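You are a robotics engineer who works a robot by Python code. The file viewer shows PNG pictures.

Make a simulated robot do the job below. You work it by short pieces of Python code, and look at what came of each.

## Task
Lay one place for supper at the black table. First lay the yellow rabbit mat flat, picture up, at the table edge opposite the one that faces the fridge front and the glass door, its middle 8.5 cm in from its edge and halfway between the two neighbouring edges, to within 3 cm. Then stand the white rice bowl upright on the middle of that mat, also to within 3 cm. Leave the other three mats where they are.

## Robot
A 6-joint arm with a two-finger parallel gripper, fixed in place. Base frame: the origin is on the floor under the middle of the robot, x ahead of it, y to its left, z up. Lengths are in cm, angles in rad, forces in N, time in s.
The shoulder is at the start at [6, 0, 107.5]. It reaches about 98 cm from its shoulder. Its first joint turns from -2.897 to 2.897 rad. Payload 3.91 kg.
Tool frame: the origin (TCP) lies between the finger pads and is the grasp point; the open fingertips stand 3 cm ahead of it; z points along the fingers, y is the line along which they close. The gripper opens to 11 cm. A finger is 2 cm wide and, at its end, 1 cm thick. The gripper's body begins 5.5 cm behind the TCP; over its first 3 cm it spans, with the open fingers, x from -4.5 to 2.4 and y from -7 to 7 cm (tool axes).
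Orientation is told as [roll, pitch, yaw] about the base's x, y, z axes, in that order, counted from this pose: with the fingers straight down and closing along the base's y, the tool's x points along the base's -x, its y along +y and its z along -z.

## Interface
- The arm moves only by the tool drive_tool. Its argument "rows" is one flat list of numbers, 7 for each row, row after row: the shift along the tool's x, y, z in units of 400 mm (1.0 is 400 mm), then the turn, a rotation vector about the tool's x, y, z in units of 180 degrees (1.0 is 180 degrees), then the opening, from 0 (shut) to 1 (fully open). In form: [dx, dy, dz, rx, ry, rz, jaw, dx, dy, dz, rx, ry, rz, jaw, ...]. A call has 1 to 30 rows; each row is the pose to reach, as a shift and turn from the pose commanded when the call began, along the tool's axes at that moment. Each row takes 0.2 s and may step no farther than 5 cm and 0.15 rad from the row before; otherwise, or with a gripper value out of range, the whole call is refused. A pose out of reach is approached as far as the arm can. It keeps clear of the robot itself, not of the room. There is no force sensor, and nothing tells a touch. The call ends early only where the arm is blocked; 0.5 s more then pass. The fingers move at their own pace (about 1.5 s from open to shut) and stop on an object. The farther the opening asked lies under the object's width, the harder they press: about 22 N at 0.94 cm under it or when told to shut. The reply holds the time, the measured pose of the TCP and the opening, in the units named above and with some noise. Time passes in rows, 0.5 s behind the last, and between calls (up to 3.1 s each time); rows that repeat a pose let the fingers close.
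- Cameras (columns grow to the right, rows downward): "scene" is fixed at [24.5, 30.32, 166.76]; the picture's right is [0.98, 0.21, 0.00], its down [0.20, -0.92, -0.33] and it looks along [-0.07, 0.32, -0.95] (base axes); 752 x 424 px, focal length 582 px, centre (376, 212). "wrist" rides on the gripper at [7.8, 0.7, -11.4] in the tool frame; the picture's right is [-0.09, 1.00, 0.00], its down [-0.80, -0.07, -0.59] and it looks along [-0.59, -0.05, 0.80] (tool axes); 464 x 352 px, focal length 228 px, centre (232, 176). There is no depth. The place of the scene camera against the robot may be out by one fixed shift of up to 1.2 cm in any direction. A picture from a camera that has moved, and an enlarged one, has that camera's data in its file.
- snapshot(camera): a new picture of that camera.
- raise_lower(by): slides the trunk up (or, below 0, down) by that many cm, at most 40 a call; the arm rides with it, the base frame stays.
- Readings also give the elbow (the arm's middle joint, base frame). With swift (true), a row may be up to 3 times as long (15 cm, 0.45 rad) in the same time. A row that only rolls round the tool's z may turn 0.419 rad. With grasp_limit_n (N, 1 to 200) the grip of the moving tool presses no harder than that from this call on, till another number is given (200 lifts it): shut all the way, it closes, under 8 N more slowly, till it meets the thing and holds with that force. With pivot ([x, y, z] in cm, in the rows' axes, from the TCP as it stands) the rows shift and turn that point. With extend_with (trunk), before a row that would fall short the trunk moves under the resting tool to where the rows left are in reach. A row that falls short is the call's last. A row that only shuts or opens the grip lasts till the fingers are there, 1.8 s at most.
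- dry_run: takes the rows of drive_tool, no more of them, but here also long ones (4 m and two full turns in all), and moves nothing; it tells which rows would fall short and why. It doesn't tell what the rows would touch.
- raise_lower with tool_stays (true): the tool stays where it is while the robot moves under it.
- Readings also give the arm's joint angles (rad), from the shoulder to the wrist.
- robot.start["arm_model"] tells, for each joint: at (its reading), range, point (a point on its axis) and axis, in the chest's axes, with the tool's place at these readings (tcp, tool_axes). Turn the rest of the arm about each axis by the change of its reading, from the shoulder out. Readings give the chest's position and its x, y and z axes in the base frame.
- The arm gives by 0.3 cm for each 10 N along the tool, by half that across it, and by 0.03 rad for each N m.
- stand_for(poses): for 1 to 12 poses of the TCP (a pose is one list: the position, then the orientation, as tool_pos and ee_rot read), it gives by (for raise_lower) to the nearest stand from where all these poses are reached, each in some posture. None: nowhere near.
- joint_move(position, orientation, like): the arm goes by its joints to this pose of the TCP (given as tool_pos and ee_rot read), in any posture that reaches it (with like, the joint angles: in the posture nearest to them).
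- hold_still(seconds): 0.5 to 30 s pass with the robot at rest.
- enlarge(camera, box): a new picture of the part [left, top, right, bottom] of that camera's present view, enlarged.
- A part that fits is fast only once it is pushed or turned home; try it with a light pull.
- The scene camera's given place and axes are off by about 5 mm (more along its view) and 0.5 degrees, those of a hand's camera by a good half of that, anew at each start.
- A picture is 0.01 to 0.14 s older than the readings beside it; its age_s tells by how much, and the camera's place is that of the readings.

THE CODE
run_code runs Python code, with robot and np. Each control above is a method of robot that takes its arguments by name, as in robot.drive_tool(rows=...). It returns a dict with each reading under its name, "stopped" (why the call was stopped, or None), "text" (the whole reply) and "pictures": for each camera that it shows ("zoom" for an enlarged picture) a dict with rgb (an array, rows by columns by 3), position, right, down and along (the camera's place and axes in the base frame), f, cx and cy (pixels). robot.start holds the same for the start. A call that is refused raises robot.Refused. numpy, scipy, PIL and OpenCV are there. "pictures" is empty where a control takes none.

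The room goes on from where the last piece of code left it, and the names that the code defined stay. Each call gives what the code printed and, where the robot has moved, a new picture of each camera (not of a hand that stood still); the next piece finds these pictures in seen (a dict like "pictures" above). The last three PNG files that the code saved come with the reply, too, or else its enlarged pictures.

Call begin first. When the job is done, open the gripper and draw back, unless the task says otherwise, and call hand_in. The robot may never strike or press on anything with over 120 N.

Request:
begin()

```text
The code runs in /workdir/runs/start0.
t: 0.0
tool_pos: [-9.34, 54.11, 99.05]
ee_rot: [0.003, 0.0, 0.0]
gripper_width: 11.0
joint angles: [-1.847, 0.565, 0.0, 1.669, 0.0, 0.908, 1.847]
elbow: [-0.55, 23.76, 139.2]
trunk travel left (down, up): [-50.0, 11.0]
chest position: [0.07, -0.01, 107.4]
chest axes: [[1.0, -0.0001, 0.0001], [0.0001, 1.0, -0.0001], [-0.0001, 0.0001, 1.0]]
at 0 s; pictures: scene, wrist
```

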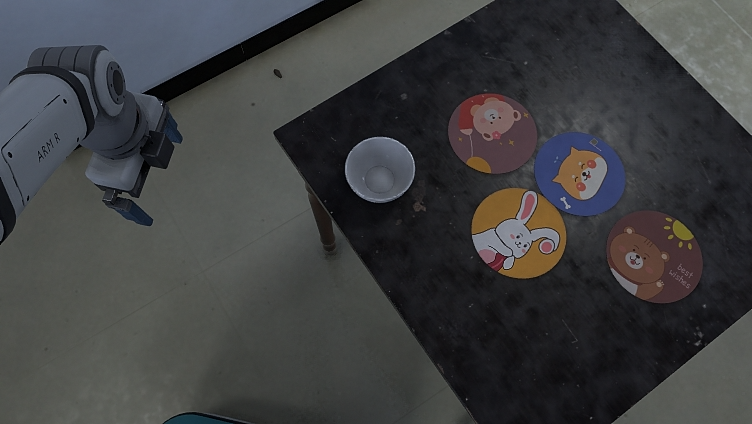

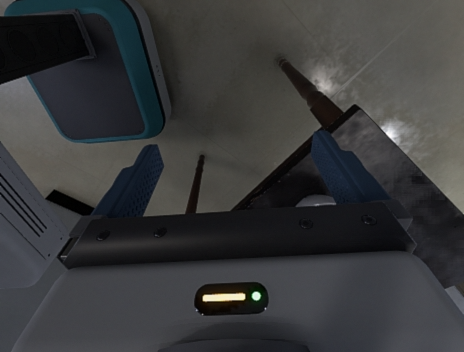

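```python
s=robot.start
for k,v in s.items():
    if k!='pictures': print(k, v)
for c,p in s['pictures'].items():
    print(c,{k:(v if k!='rgb' else v.shape) for k,v in p.items()})
r=robot.enlarge(camera='scene',box=[330,70,730,320])
print(r['text'])
print({k:(v if k!='rgb' else v.shape) for k,v in r['pictures']['zoom'].items()})
```

```text
stopped None
text t: 0.0
tool_pos: [-9.34, 54.11, 99.05]
ee_rot: [0.003, 0.0, 0.0]
gripper_width: 11.0
joint angles: [-1.847, 0.565, 0.0, 1.669, 0.0, 0.908, 1.847]
elbow: [-0.55, 23.76, 139.2]
trunk travel left (down, up): [-50.0, 11.0]
chest position: [0.07, -0.01, 107.4]
chest axes: [[1.0, -0.0001, 0.0001], [0.0001, 1.0, -0.0001], [-0.0001, 0.0001, 1.0]]
t 0.0
tool_pos [-9.34, 54.11, 99.05]
ee_rot [0.003, 0.0, 0.0]
gripper_width 11.0
joint angles [-1.847, 0.565, 0.0, 1.669, 0.0, 0.908, 1.847]
elbow [-0.55, 23.76, 139.2]
trunk travel left (down, up) [-50.0, 11.0]
chest position [0.07, -0.01, 107.4]
chest axes [[1.0, -0.0001, 0.0001], [0.0001, 1.0, -0.0001], [-0.0001, 0.0001, 1.0]]
arm_model {'at': [-1.84656, 0.56461, 0.0, 1.66801, -0.00017, 0.90792, 1.84569], 'range': [[-2.86234, 2.86234], [-1.46608, 2.05949], [0.0, 0.0], [0.03491, 2.56563], [-2.86234, 2.86234], [-2.00713, 2.00713], [-3.00197, 3.00197]], 'point': [[6.01, -0.01, -15.99], [6.01, -0.01, 0.01], [4.27, 6.17, 10.15], [-0.68, 23.66, 31.79], [-3.86, 34.88, 27.49], [-9.26, 53.98, 12.03], [-9.26, 53.99, 5.03]], 'axis': [[-0.0001, 0.0001, -1.0], [-0.9622, -0.2722, 0.0001], [0.0, 0.0, 0.0], [-0.9622, -0.2722, 0.0001], [-0.2148, 0.7591, -0.6145], [-0.9622, -0.2724, -0.0001], [-0.0002, 0.0011, -1.0]], 'slides': [False, False, False, False, False, False, False], 'tcp': [-9.26, 54.0, -8.47], 'tool_axes': [[-1.0, -0.0009, 0.0002], [-0.0009, 1.0, 0.0011], [-0.0002, 0.0011, -1.0]]}
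scene {'position': array([ 24.5 ,  30.32, 166.76]), 'right': array([0.9766, 0.2149, 0.    ]), 'down': array([ 0.2032, -0.9232, -0.3261]), 'along': array([-0.0701,  0.3185, -0.9453]), 'f': 582.5, 'cx': 376.0, 'cy': 212.0, 'age_s': 0.037, 'rgb': (424, 752, 3)}
wrist {'position': array([-17.04,  54.78, 110.52]), 'right': array([0.0859, 0.9963, 0.0018]), 'down': array([ 0.8   , -0.0701,  0.5958]), 'along': array([ 0.5937, -0.0497, -0.8031]), 'f': 228.4, 'cx': 232.0, 'cy': 176.0, 'age_s': 0.036, 'rgb': (352, 464, 3)}
1.70 times; it has an f, cx and cy of its own
{'position': array([ 24.5 ,  30.32, 166.76]), 'right': array([0.9766, 0.2149, 0.    ]), 'down': array([ 0.2032, -0.9232, -0.3261]), 'along': array([-0.0701,  0.3185, -0.9453]), 'f': 987.9, 'cx': 114.8, 'cy': 240.8, 'age_s': 0.037, 'rgb': (424, 752, 3)}
at 0 s; pictures: 002_zoom.png
```

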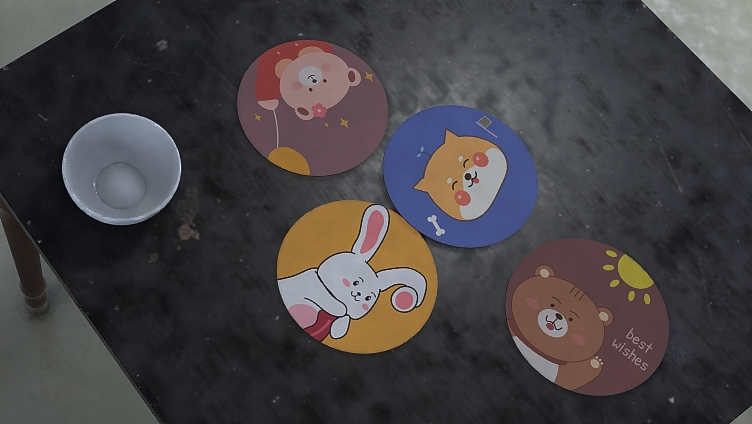

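```python
from scipy.spatial.transform import Rotation as Rot
from PIL import Image
import cv2
R0=np.diag([-1.,1,-1])
def Rof(rpy): return Rot.from_euler('xyz',rpy).as_matrix()@R0
def rpyof(R): return Rot.from_matrix(R@R0.T).as_euler('xyz')
def ray(p,u,v):
    d=np.array(p['along'])+np.array(p['right'])*(u-p['cx'])/p['f']+np.array(p['down'])*(v-p['cy'])/p['f']
    return np.array(p['position'],float),d/np.linalg.norm(d)
def onz(p,u,v,z):
    o,d=ray(p,u,v); return o+d*(z-o[2])/d[2]
def proj(p,X):
    d=np.array(X,float)-p['position']; a=d@p['along']
    return np.array([p['cx']+p['f']*(d@p['right'])/a,p['cy']+p['f']*(d@p['down'])/a])
def save(p,name,scale=1,gamma=0.65):
    im=p['rgb'] if isinstance(p,dict) else p
    im=(255*(im/255.)**gamma).astype(np.uint8)
    im=Image.fromarray(im); im=im.resize((int(im.width*scale),int(im.height*scale)),Image.BICUBIC); im.save(name)
S0=s['pictures']['scene']; W0=s['pictures']['wrist']
save(S0,'a.png',2); save(W0,'b.png',2)
for z in (70,75,80):
    print(z,[np.round(onz(S0,*uv,z)[:2],1) for uv in [(274,131),(478,423),(492,0),(617,0),(751,135),(751,309),(613,423),(519,232),(380,169)]])
print(onz(S0,165,103,0),onz(S0,360,0,0),onz(S0,330,255,0))
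```

```text
70 [array([-4.5, 74.3]), array([40.4, 32.3]), array([ 30.4, 111.9]), array([ 54.9, 117.3]), array([81.5, 92.4]), array([81.8, 59.7]), array([61. , 36.8]), array([42.4, 64.7]), array([16.3, 71.1])]
75 [array([-3., 72.]), array([39.6, 32.2]), array([ 30.1, 107.7]), array([ 53.4, 112.8]), array([78.6, 89.2]), array([78.9, 58.1]), array([59.1, 36.5]), array([41.4, 62.9]), array([16.7, 69. ])]
80 [array([-1.5, 69.8]), array([38.7, 32.1]), array([ 29.8, 103.5]), array([ 51.8, 108.3]), array([75.6, 86. ]), array([75.9, 56.6]), array([57.2, 36.2]), array([40.5, 61.1]), array([17.1, 66.9])]
[-62.60260565 108.28207296   0.        ] [ -9.97288099 161.16618966   0.        ] [ 1.75402833 70.46790217  0.        ]
at 0 s; pictures: a.png, b.png
```

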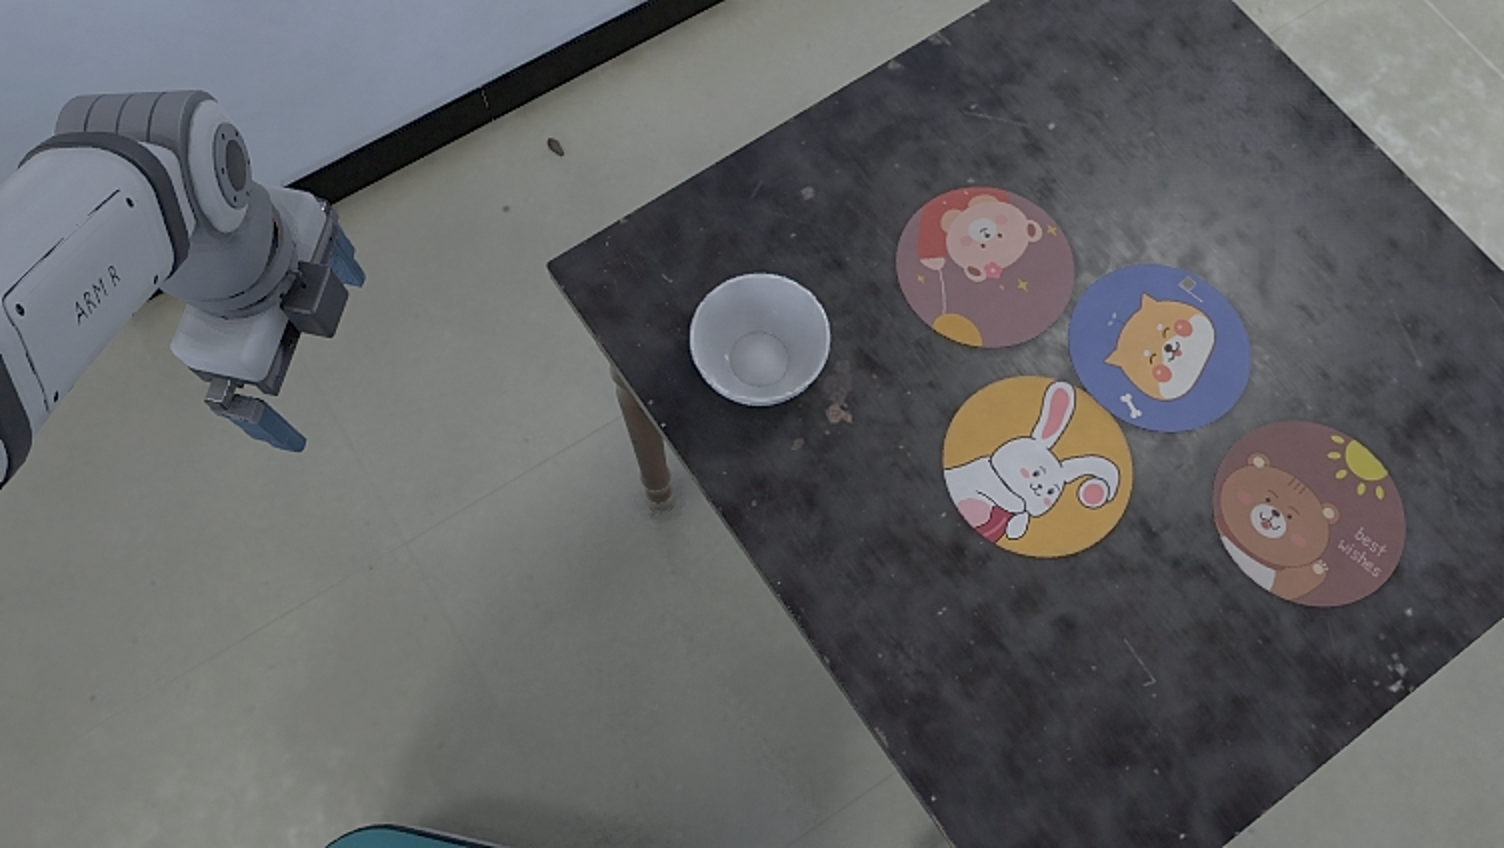

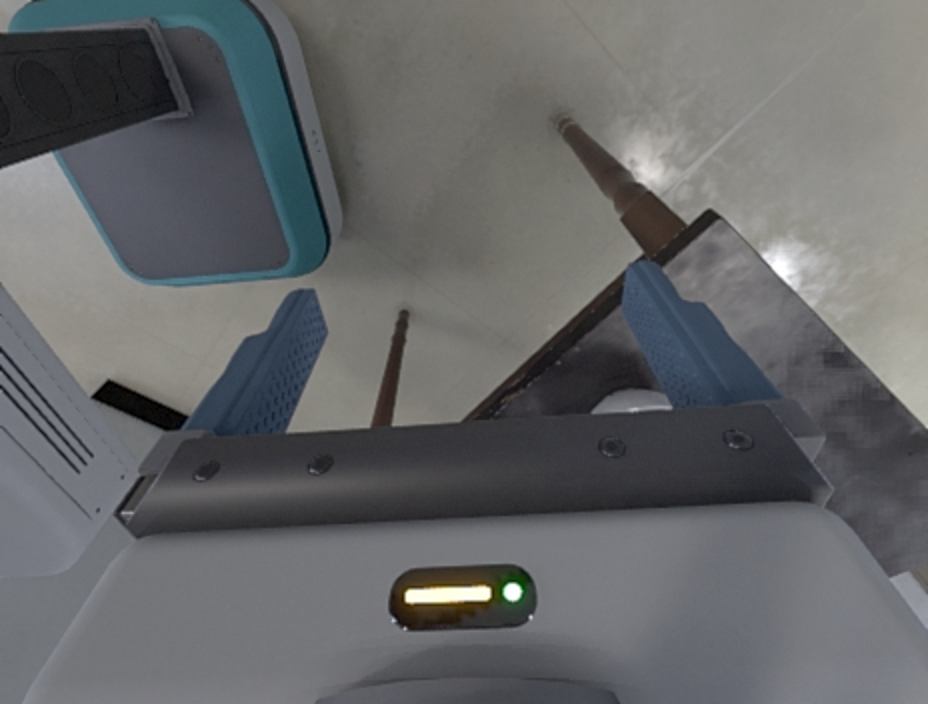

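```python
def tri(obs):
    A=np.zeros((3,3));b=np.zeros(3)
    for p,u,v in obs:
        o,d=ray(p,u,v);M=np.eye(3)-np.outer(d,d);A+=M;b+=M@o
    X=np.linalg.solve(A,b)
    return X,[np.round(proj(p,X)-[u,v],1) for p,u,v in obs]
print(tri([(S0,274,131.5),(W0,361,109.5)]))
cur={'p':np.array(s['tool_pos'],float),'R':Rof(s['ee_rot']),'g':1.0}
def mkrows(wps,p0=None,Rr=None,step=3.0,astep=0.12):
    p0=cur['p'] if p0 is None else p0; Rr=cur['R'] if Rr is None else Rr
    rows=[];pa,Ra=p0,Rr
    for (p,R,g) in wps:
        p=np.array(p,float)
        rv=Rot.from_matrix(Ra.T@R).as_rotvec()
        n=max(1,int(np.ceil(max(np.linalg.norm(p-pa)/step,np.linalg.norm(rv)/astep))))
        for i in range(1,n+1):
            pi=pa+(p-pa)*i/n;Ri=Ra@Rot.from_rotvec(rv*i/n).as_matrix()
            rows.append((pi,Ri,g))
        pa,Ra=p,R
    return rows
def flat(rows,p0,Rr):
    out=[]
    for p,R,g in rows:
        out+=list(Rr.T@(p-p0)/40)+list(Rot.from_matrix(Rr.T@R).as_rotvec()/np.pi)+[g]
    return [float(x) for x in out]
def brief(r):
    print('t',r['t'],'pos',r['tool_pos'],'rot',r['ee_rot'],'w',r['gripper_width'],'q',r['joint angles'],'stopped',r['stopped'])
def dry(wps):
    rows=mkrows(wps,step=10,astep=0.3)
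    r=robot.dry_run(rows=flat(rows[:30],cur['p'],cur['R'])); print(len(rows),r['text'])
def move(wps,step=3.0,astep=0.12,**kw):
    global last
    rows=mkrows(wps,step=step,astep=astep)
    for i in range(0,len(rows),30):
        ch=rows[i:i+30]
        r=robot.drive_tool(rows=flat(ch,cur['p'],cur['R']),**kw); last=r
        cur['p'],cur['R'],cur['g']=ch[-1]
        err=np.linalg.norm(np.array(r['tool_pos'])-cur['p'])
        if r['stopped'] or err>1.5:
            print('PROBLEM',r['text']); cur['p']=np.array(r['tool_pos'],float);cur['R']=Rof(r['ee_rot']); break
    brief(r); return r
def jmove(p,R,like=None):
    global last
    kw={} if like is None else {'like':like}
    r=robot.joint_move(position=[float(x) for x in p],orientation=[float(x) for x in rpyof(R)],**kw); last=r
    if r['stopped']: print(r['text']); cur['p']=np.array(r['tool_pos'],float);cur['R']=Rof(r['ee_rot'])
    else: cur['p']=np.array(p,float);cur['R']=R
    brief(r); return r
dry([([10,55,115],Rof([0,0,0]),1),([25,55,118],Rof([0,-1.1,0.0]),1)])
dry([([10,55,115],Rof([0,0,0]),1),([30,55,118],Rof([0,-1.1,0.8]),1)])
```

```text
(array([-2.77014492, 72.38216364, 76.35105194]), [array([ 0.3, -5.6]), array([-7.1,  0.2])])
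7 every row is in reach
8 every row is in reach
at 0 s; pictures: scene, wrist
```

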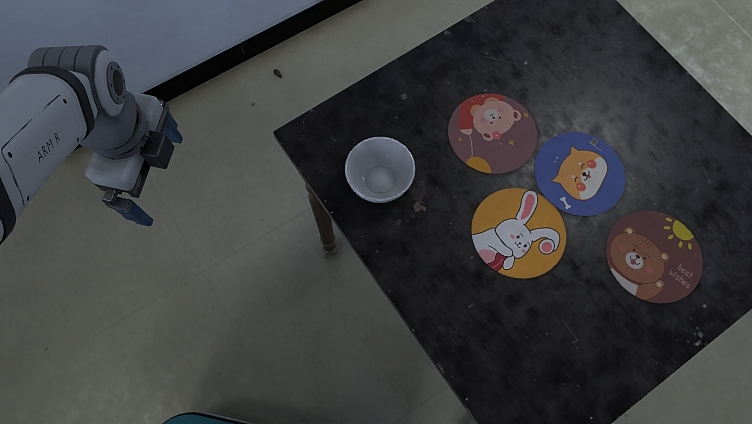

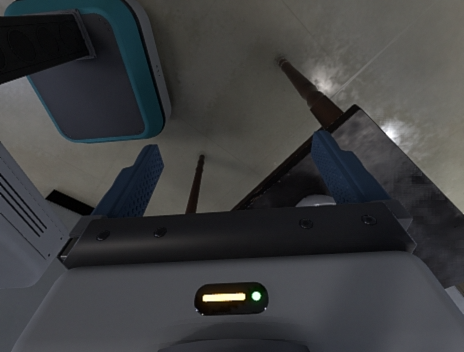

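```python
move([([0,55,112],Rof([0,0,0]),1),([15,55,114],Rof([0,-0.4,0.4]),1),([30,58,116],Rof([0,-1.2,0.8]),1)])
print(last['elbow'])
def wsnap(name=None,rot=False,scale=2):
    p=robot.snapshot(camera='wrist')['pictures']['wrist']
    if name: save(p['rgb'][::-1,::-1] if rot else p['rgb'],name,scale)
    return p
L1=wsnap('a.png',True)
```

```text
t 4.6 pos [30.03, 57.78, 115.98] rot [-0.008, -1.197, 0.808] w 11.0 q [-1.333, 0.288, 0.0, 1.995, -2.054, 0.565, 2.337] stopped None
[9.47, 14.32, 145.02]
at 5 s; pictures: scene, wrist, a.png
```

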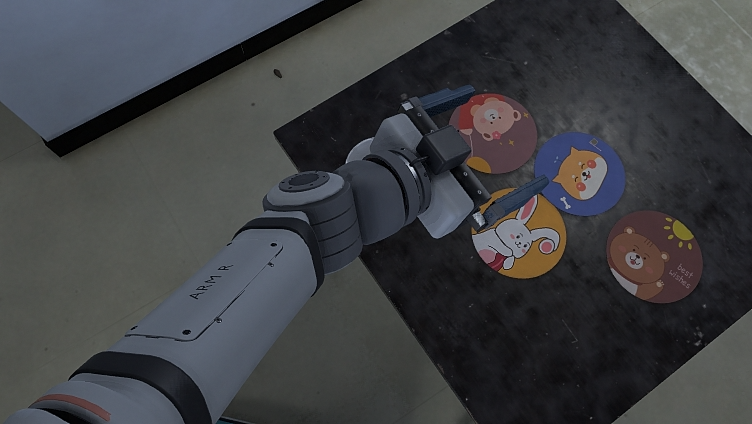

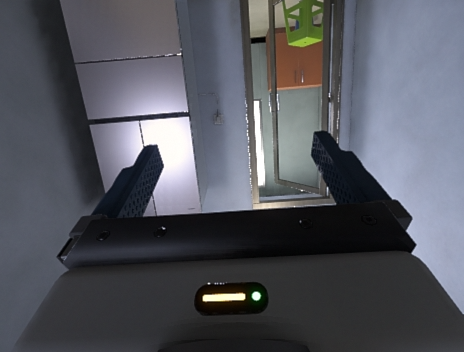

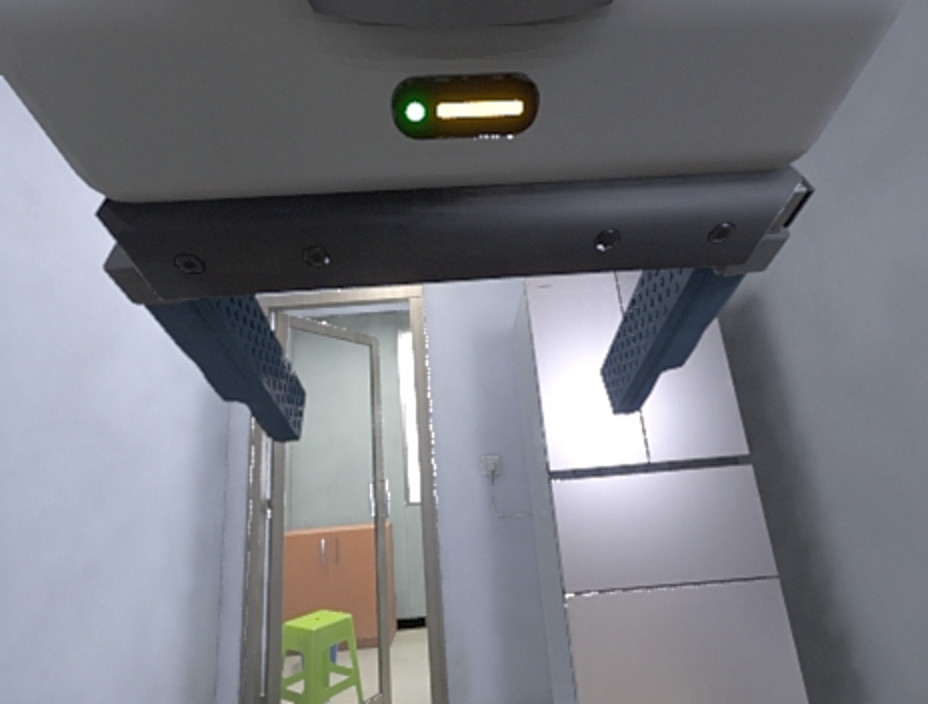

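```python
move([([22,48,114],Rof([0,0.15,0.8]),1)])
robot.hold_still(seconds=0.5)
V=[wsnap('a.png')]
print(last['elbow'])
```

```text
t 7.4 pos [22.21, 48.06, 114.0] rot [-0.004, 0.151, 0.803] w 11.0 q [-1.223, 0.353, 0.0, 1.576, 0.059, 1.351, 0.403] stopped None
[11.93, 16.34, 143.78]
at 8 s; pictures: scene, wrist, a.png
```

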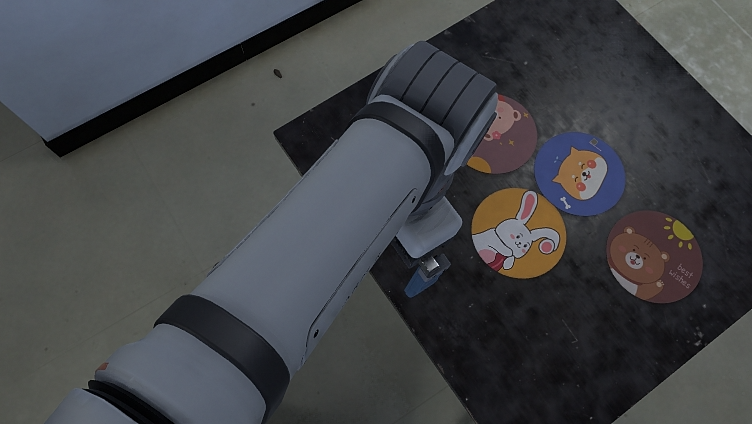

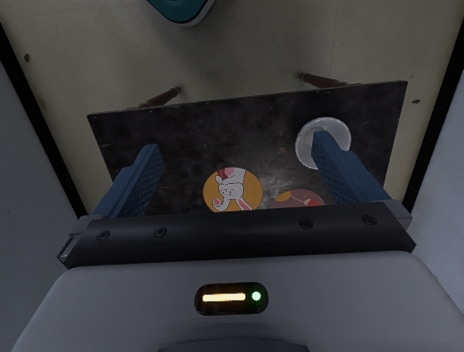

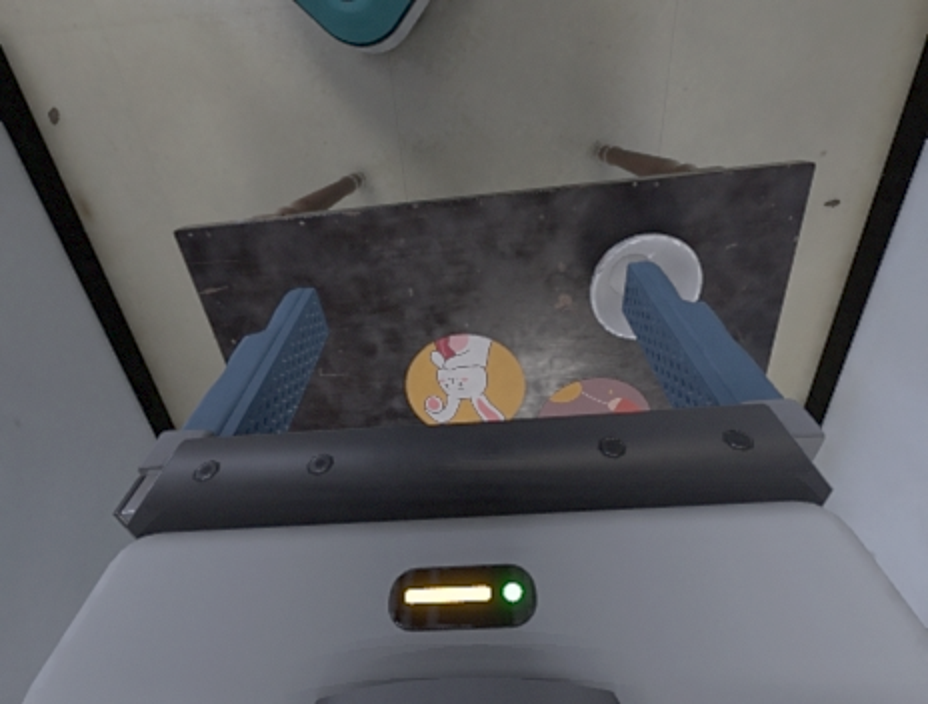

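```python
def zoom(cam,box,name=None,scale=1):
    p=robot.enlarge(camera=cam,box=[int(b) for b in box])['pictures']['zoom']
    if name: save(p,name,scale)
    return p
def zat(cam,pic,X,w,name=None,scale=1):
    u,v=proj(pic,X); H,W=pic['rgb'].shape[:2]; h=w*H/W
    l=min(max(u-w/2,0),W-w); t=min(max(v-h/2,0),H-h)
    return zoom(cam,[l,t,l+w,t+h],name,scale)
Z1A=zoom('wrist',[360,55,440,115],'a.png',2)
Z1B=zoom('wrist',[60,85,140,145],'b.png',2)
Z1M=zoom('wrist',[190,155,280,223],'c.png',2)
```

```text
at 8 s; pictures: a.png, b.png, c.png
```

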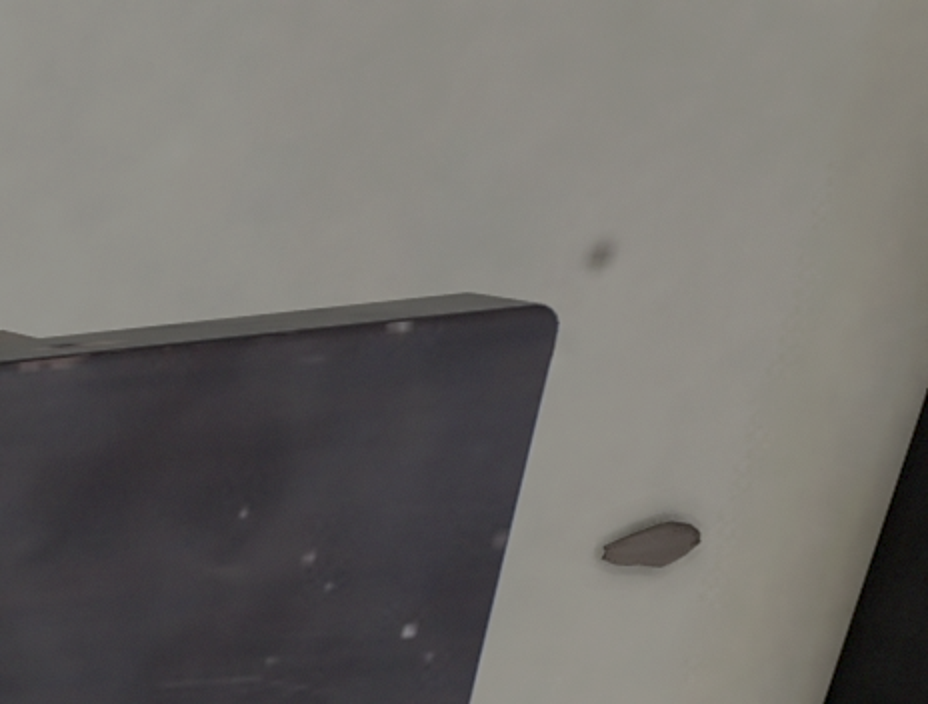

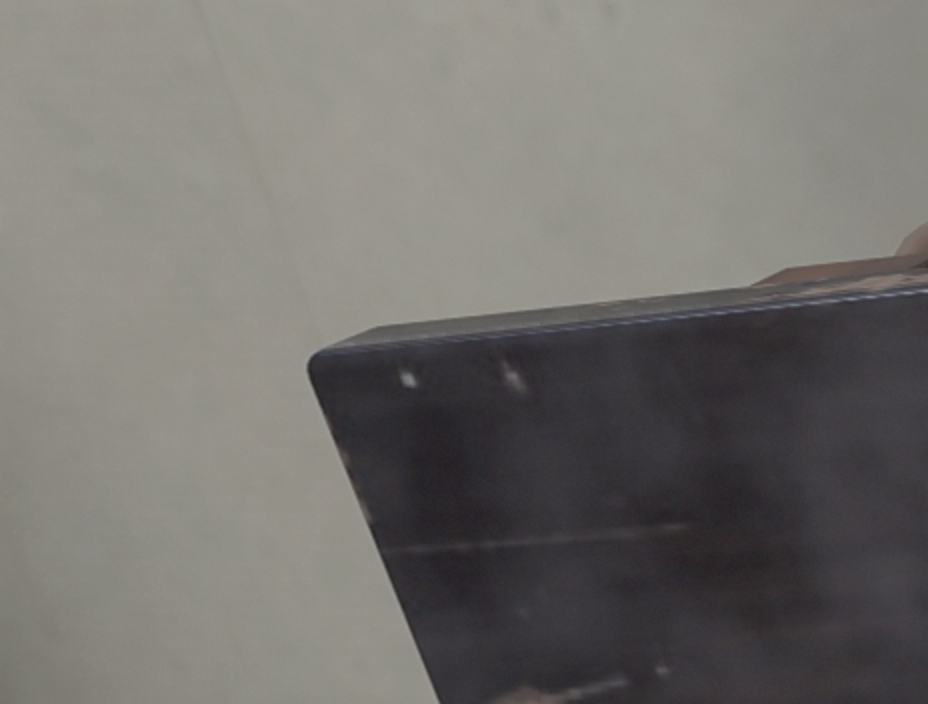

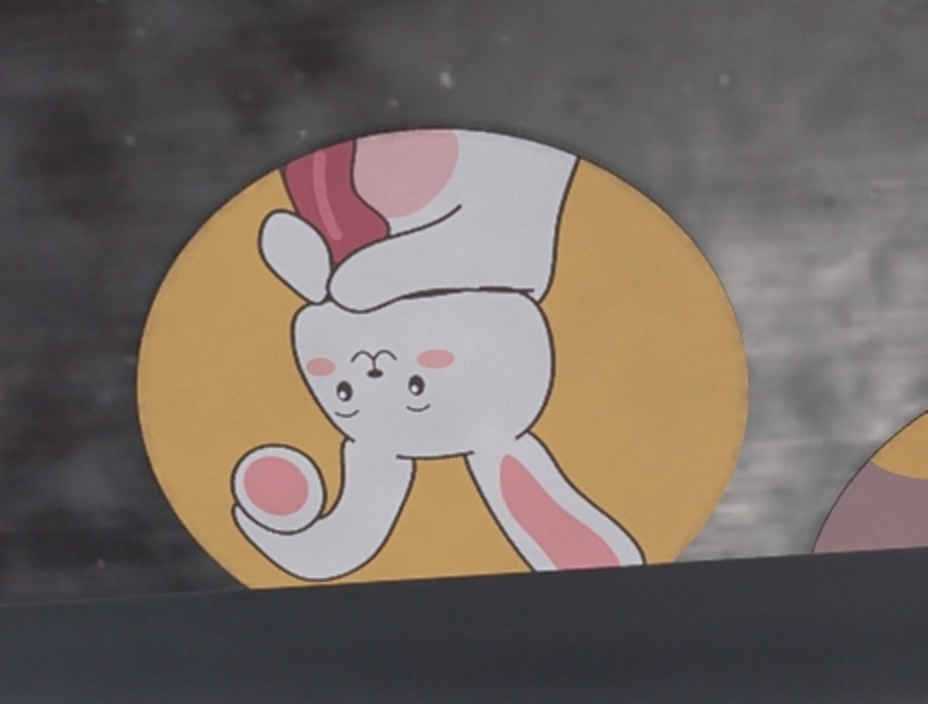

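```python
ZS1=zoom('scene',[490,170,615,240],'a.png',1.5)
ZSM=zoom('scene',[430,180,615,284])
move([([44,68,100],Rof([0,0.35,0.8]),1)])
robot.hold_still(seconds=0.5)
V.append(wsnap('b.png'))
Z2M=zat('wrist',V[-1],[41.4,62.9,75],130,'c.png',2)
```

```text
PROBLEM t: 10.1
tool_pos: [37.96, 62.3, 103.85]
ee_rot: [0.001, 0.289, 0.805]
gripper_width: 11.0
joint angles: [-1.075, 1.253, 0.0, 0.227, 0.084, 1.941, 0.29]
elbow: [24.56, 34.43, 116.27]
out of reach, approached as far as the arm can: row 8 (row 8: the arm is stretched; short by 0.4 cm and 0.0 rad)
joints allow a turn about the tool's z of: [2.618, -3.316]
trunk travel left (down, up): [-50.0, 11.0]
chest position: [-0.03, -0.02, 107.33]
chest axes: [[1.0, 0.0, 0.0004], [0.0, 1.0, 0.0005], [-0.0004, -0.0005, 1.0]]
t 10.1 pos [37.96, 62.3, 103.85] rot [0.001, 0.289, 0.805] w 11.0 q [-1.075, 1.253, 0.0, 0.227, 0.084, 1.941, 0.29] stopped None
at 11 s; pictures: scene, wrist, a.png, b.png, c.png
```

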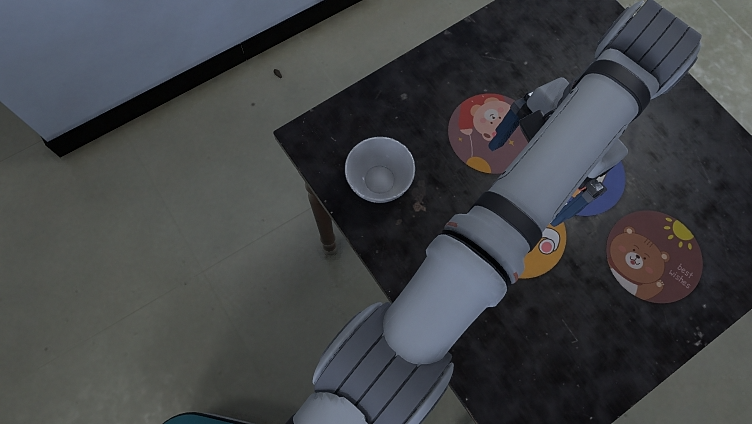

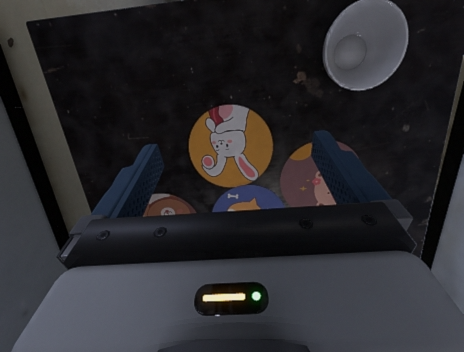

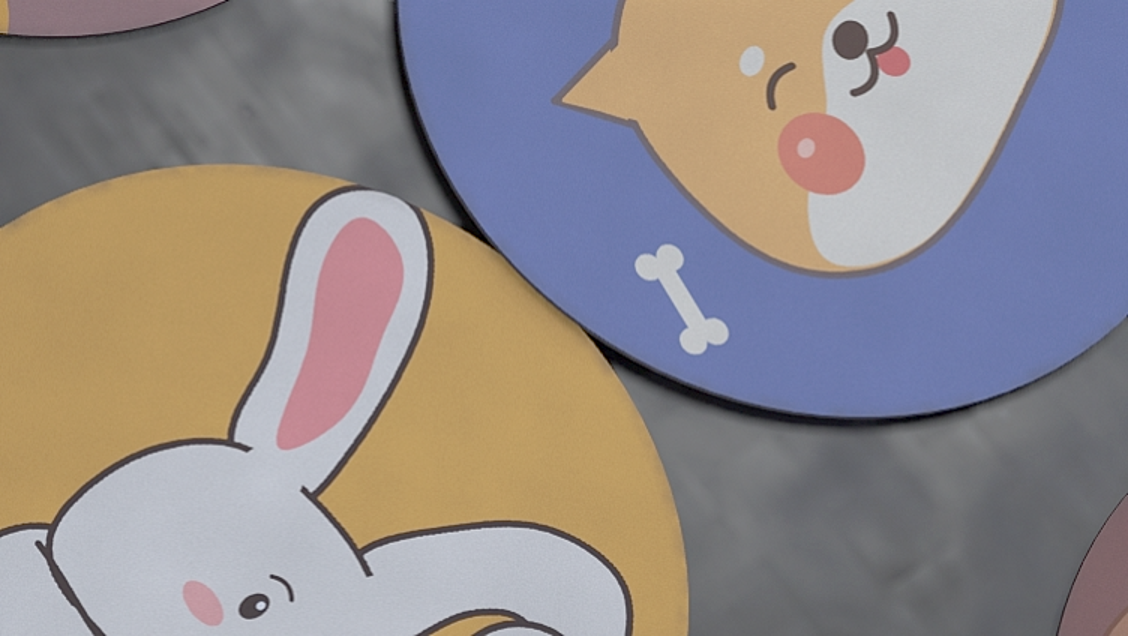

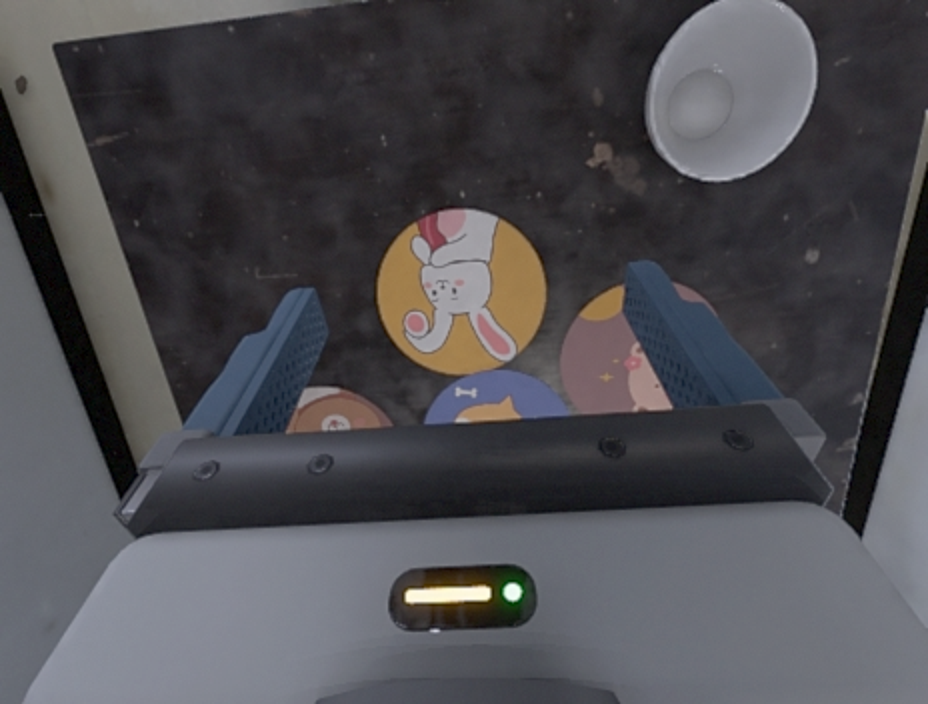

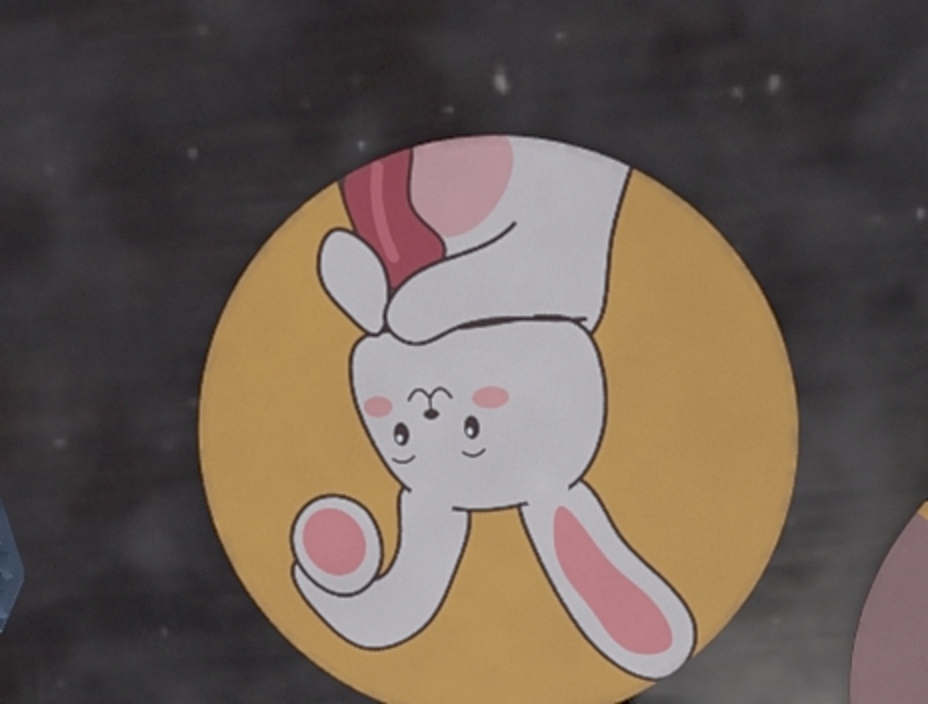

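```python
move([([38,59,88],Rof([0,0,0.8]),1)])
robot.hold_still(seconds=0.5)
V.append(wsnap())
Z3M=zat('wrist',V[-1],[41.4,62.9,75],190,'a.png',2)
move([([30,51,94],Rof([0,0,0.8]),1)])
robot.hold_still(seconds=0.5)
V.append(wsnap('c.png'))
Z4M=zat('wrist',V[-1],[41.4,62.9,75],140,'b.png',2)
```

```text
t 12.4 pos [37.88, 58.84, 88.15] rot [0.0, 0.008, 0.796] w 11.0 q [-1.075, 0.963, 0.0, 1.236, 0.003, 0.953, 0.276] stopped None
t 14.5 pos [29.79, 50.86, 94.13] rot [0.0, 0.008, 0.796] w 11.0 q [-1.134, 0.639, 0.0, 1.691, 0.003, 0.82, 0.333] stopped None
at 15 s; pictures: scene, wrist, a.png, c.png, b.png
```

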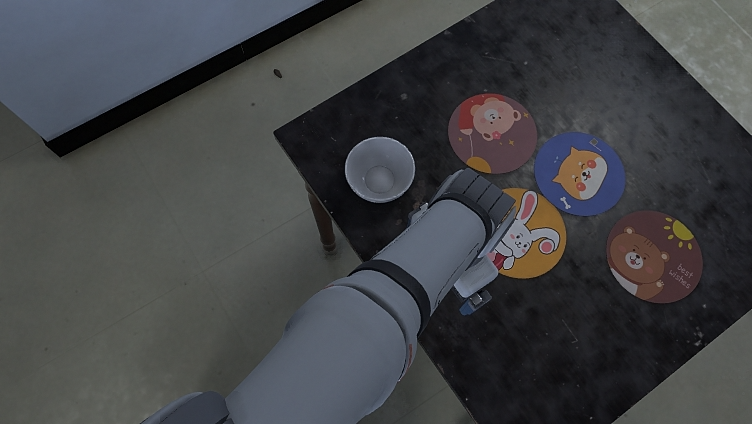

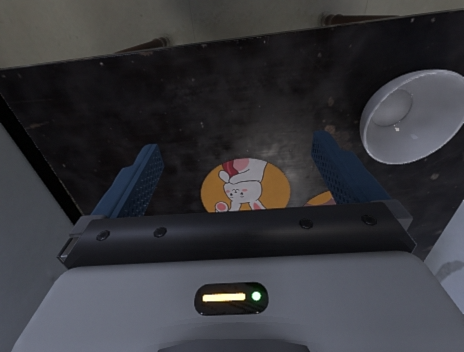

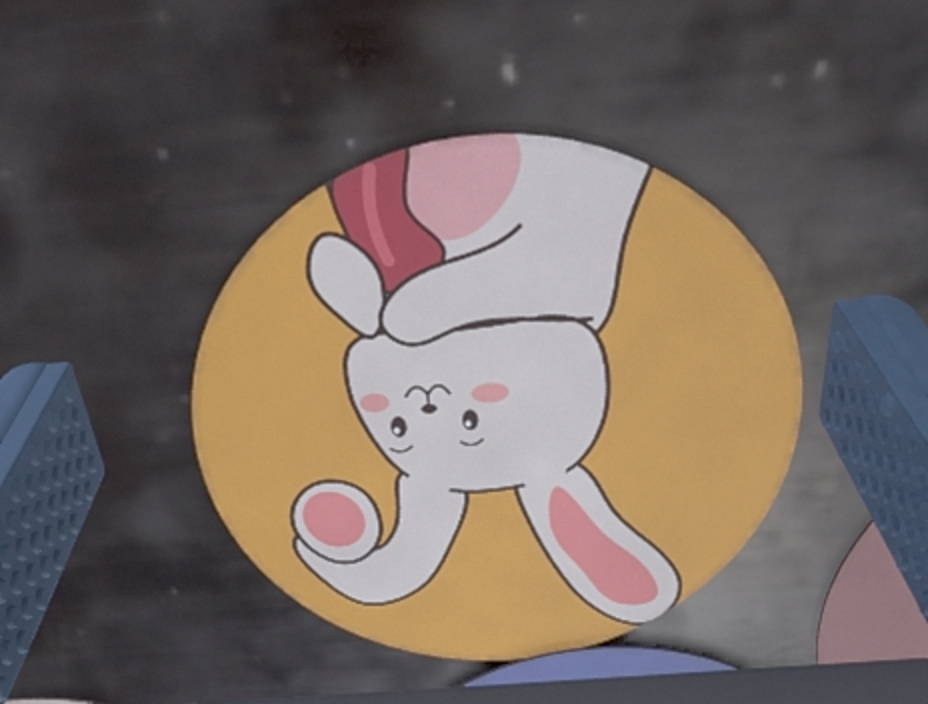

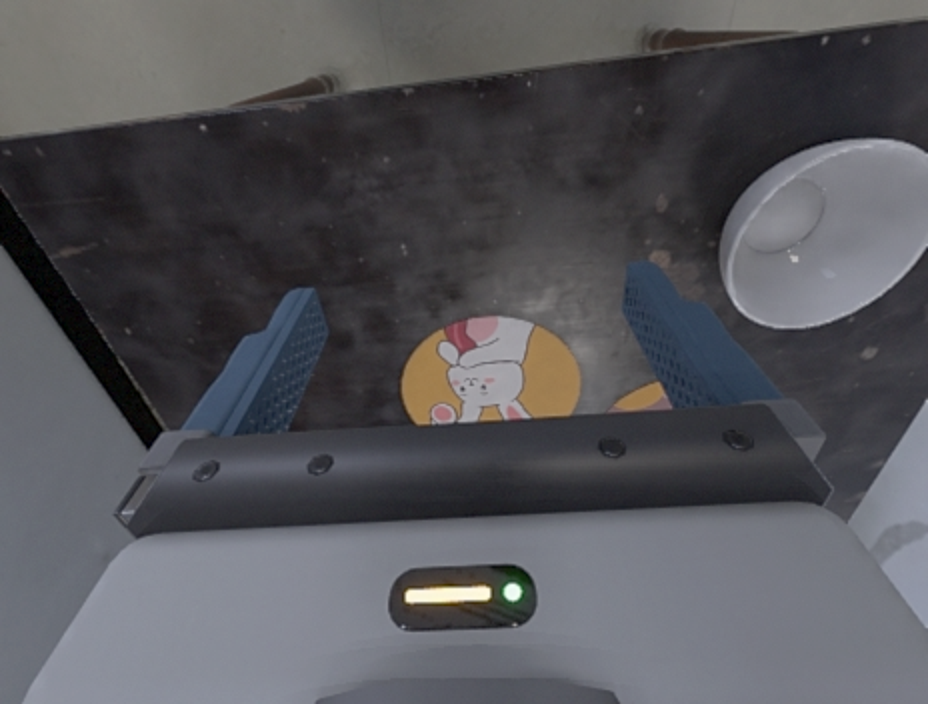

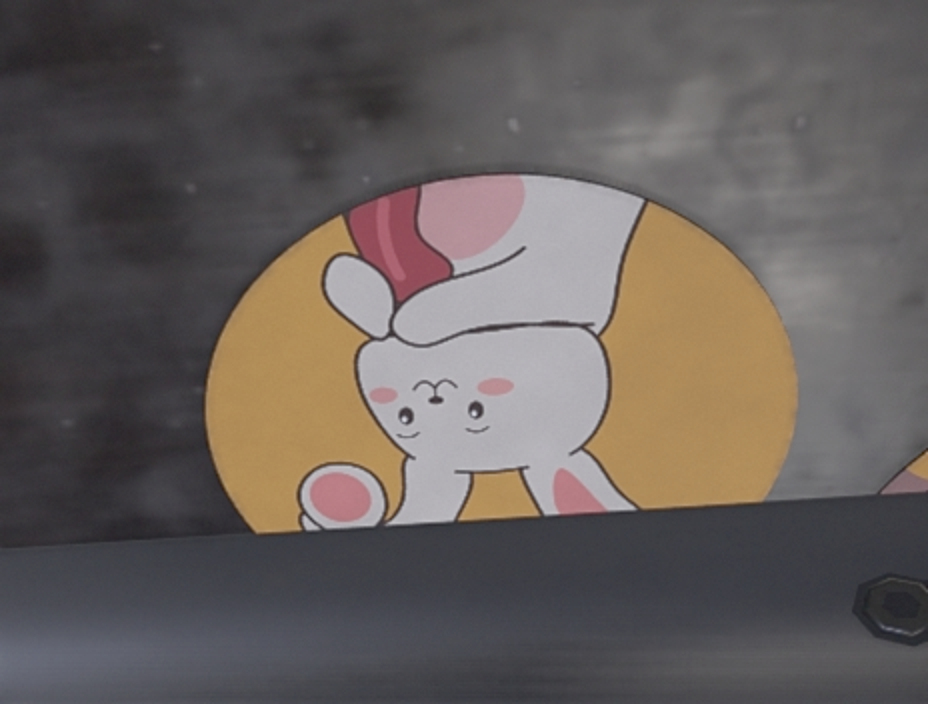

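```python
def o2(p,u,v): return (p,u/2,v/2)
F={'nose':[(375,373),(431,413),(429,409),(436,400)],
'cornerR':[(578,157),(630,169),(650,167),(647,200)],
'line':[(461,206),(515,222),(521,225),(525,247)],
'spot':[(446,78),(501,82),(509,72),(514,124)],
'spot2':[(130,140),(193,153),(162,154),(190,188)],
'spot3':[(723,80),(774,83),(821,69),(800,122)]}
ZZ=[Z1M,Z2M,Z3M,Z4M]
for k,l in F.items():
    X,e=tri([o2(p,*uv) for p,uv in zip(ZZ,l)]); print(k,np.round(X,2),e)
for z in (74,74.5,75,75.5):
    A=onz(Z1A,560/2,303/2,z);B=onz(Z1B,303/2,353/2,z);print(z,A,B,np.linalg.norm(A-B),onz(V[1],54/2,44/2,z))
print(tri([o2(Z1B,303,353),o2(V[1],54,44)]))
```

```text
nose [43.18 63.16 75.01] [array([1.3, 1. ]), array([ 0.1, -0.3]), array([ 0.6, -0.5]), array([-2. , -0.1])]
cornerR [35.24 62.93 74.86] [array([1.4, 1.2]), array([ 0.6, -0.5]), array([ 1.1, -0.5]), array([-3.1, -0.3])]
line [38.1  61.62 74.97] [array([1.2, 0.8]), array([ 0.2, -0.2]), array([ 0.8, -0.4]), array([-2.2, -0.1])]
spot [35.84 59.17 74.68] [array([1.5, 1.2]), array([ 0.2, -0.2]), array([ 0.8, -0.6]), array([-2.5, -0.4])]
spot2 [42.22 54.45 74.68] [array([1.6, 1. ]), array([-0.5,  0. ]), array([ 0.7, -0.6]), array([-1.9, -0.3])]
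spot3 [31.44 64.2  74.71] [array([1.7, 1. ]), array([ 0.3, -0.6]), array([ 0.7, -0.3]), array([-2.7, -0.2])]
74 [-2.47089057 74.48002178 74.        ] [49.49939915 25.96065024 74.        ] 71.098807502464 [49.19854337 26.18493885 74.        ]
74.5 [-2.28026066 74.18980045 74.5       ] [49.19469652 26.1328705  74.5       ] 70.42115969935244 [49.02957074 26.57477696 74.5       ]
75 [-2.08963075 73.89957912 75.        ] [48.8899939  26.30509076 75.        ] 69.74351189624089 [48.86059811 26.96461507 75.        ]
75.5 [-1.89900083 73.60935779 75.5       ] [48.58529128 26.47731102 75.5       ] 69.06586409312935 [48.69162548 27.35445318 75.5       ]
(array([49.32907096, 26.0631539 , 74.01684877]), [array([ 3.9, -1.3]), array([-1.1,  0.1])])
at 15 s; pictures: none, as the robot has not moved
```

```python
from scipy.optimize import least_squares
def circ(P):
    P=np.array(P)[:,:2]
    f=lambda c: np.linalg.norm(P-c[:2],axis=1)-c[2]
    r=least_squares(f,[*P.mean(0),6],loss='cauchy',f_scale=0.05); return r.x,np.median(np.abs(f(r.x)))
def matfit(p,z=75.0):
    hsv=cv2.cvtColor(p['rgb'],cv2.COLOR_RGB2HSV)
    m=((hsv[...,0]>12)&(hsv[...,0]<28)&(hsv[...,1]>130)&(hsv[...,2]>60)).astype(np.uint8)
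    m=cv2.morphologyEx(m,cv2.MORPH_OPEN,np.ones((3,3)))
    return m
def matcirc(p,c0,z=75.0):
    m=matfit(p); cs,_=cv2.findContours(m,cv2.RETR_LIST,cv2.CHAIN_APPROX_NONE)
    pts=np.vstack([c[:,0] for c in cs]); P=np.array([onz(p,u+.5,v+.5,z)[:2] for u,v in pts])
    P=P[np.linalg.norm(P-c0,axis=1)<10]
    h=cv2.convexHull(P.astype(np.float32))[:,0]
    return circ(h)
for p in (Z2M,Z3M,Z4M,Z1M,ZSM): print(matcirc(p,[42,64]))
A=onz(Z1A,280,151.5,74.7)[:2];B=onz(Z1B,151.5,176.5,74.7)[:2]
eu=(B-A)/np.linalg.norm(B-A); en=np.array([-eu[1],eu[0]]); TGT=(A+B)/2+8.5*en
print(A,B,eu,en,TGT)
# edge check from lower view
for uv in [(2,137),(500,76),(926,19)]:
    X=onz(V[3],uv[0]/2,uv[1]/2,74.7)[:2]; print((X-A)@eu,(X-A)@en)
ZB=zoom('scene',[320,125,445,215],'a.png',1.5)
ZB4=zoom('wrist',[330,60,464,170],'b.png',2)
```

```text
(array([42.78430621, 65.08374644,  7.85772685]), np.float64(0.01234234467693529))
(array([42.78789198, 65.02565238,  7.82486114]), np.float64(0.011142440636362494))
(array([42.72325138, 65.15611178,  7.85419181]), np.float64(0.006744154608365083))
(array([42.78998431, 64.98282599,  7.84663527]), np.float64(0.012434956031429856))
(array([41.40780089, 62.87262334,  7.73862427]), np.float64(0.012056118107437896))
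[-2.20400869 74.07371192] [49.07281547 26.2017586 ] [ 0.73095867 -0.68242173] [0.68242173 0.73095867] [29.23498813 56.35088395]
67.77255347116909 -0.09822016549757553
36.496934527142905 0.10227930303808928
13.077924095851099 0.025265627237438682
at 15 s; pictures: a.png, b.png
```

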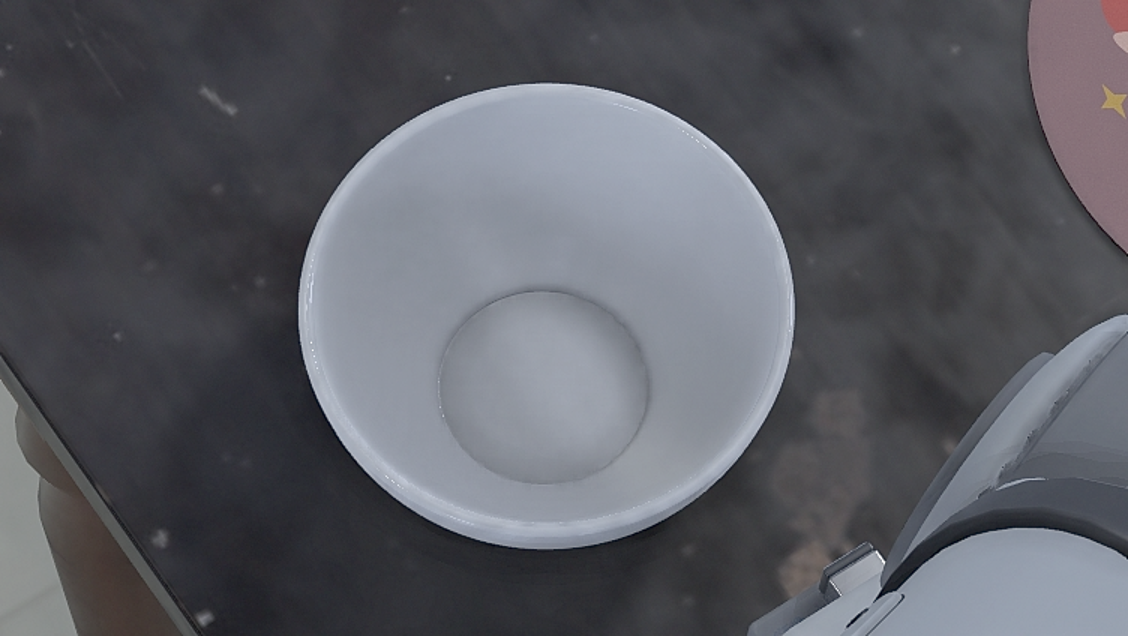

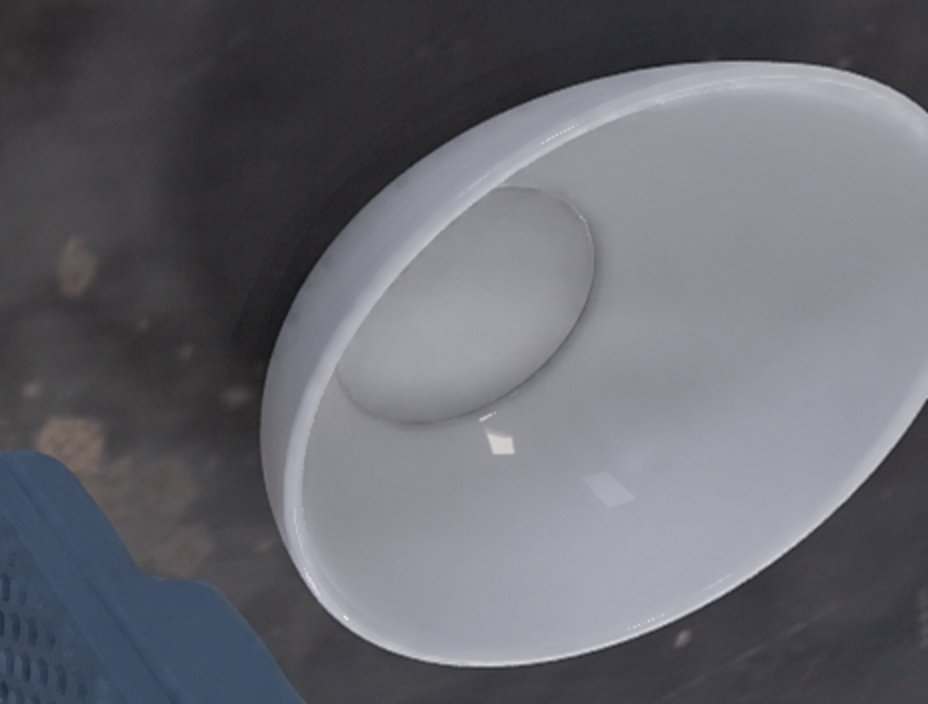

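```python
M0=np.array([42.78,65.05]); dd=TGT-M0; du=dd/np.linalg.norm(dd); yaw=np.arctan2(-du[1],-du[0]); print(yaw,np.linalg.norm(dd))
RD=Rof([0,0,yaw]); P0=M0+1.5*du
move([([*P0,86],RD,0.45),([*P0,80],RD,0.45)],step=2)
move([([*P0,79.2],RD,0.45)])
for i in range(3): brief(robot.hold_still(seconds=0.5))
V.append(wsnap('a.png'))
```

```text
0.570898986635101 16.09788702087978
t 18.1 pos [41.39, 63.71, 79.88] rot [-0.007, 0.005, 0.571] w 4.91 q [-1.066, 1.267, 0.0, 0.834, -0.003, 1.049, 0.497] stopped None
t 18.7 pos [41.26, 63.91, 79.18] rot [-0.007, 0.005, 0.571] w 4.91 q [-1.068, 1.279, 0.0, 0.831, -0.003, 1.04, 0.499] stopped None
t 19.2 pos [41.27, 63.91, 79.19] rot [-0.007, 0.005, 0.571] w 4.91 q [-1.068, 1.278, 0.0, 0.831, -0.003, 1.04, 0.499] stopped None
t 19.7 pos [41.27, 63.91, 79.2] rot [-0.007, 0.005, 0.571] w 4.91 q [-1.068, 1.278, 0.0, 0.831, -0.003, 1.04, 0.499] stopped None
t 20.2 pos [41.27, 63.91, 79.2] rot [-0.007, 0.005, 0.571] w 4.91 q [-1.068, 1.278, 0.0, 0.831, -0.003, 1.04, 0.499] stopped None
at 20 s; pictures: scene, wrist, a.png
```

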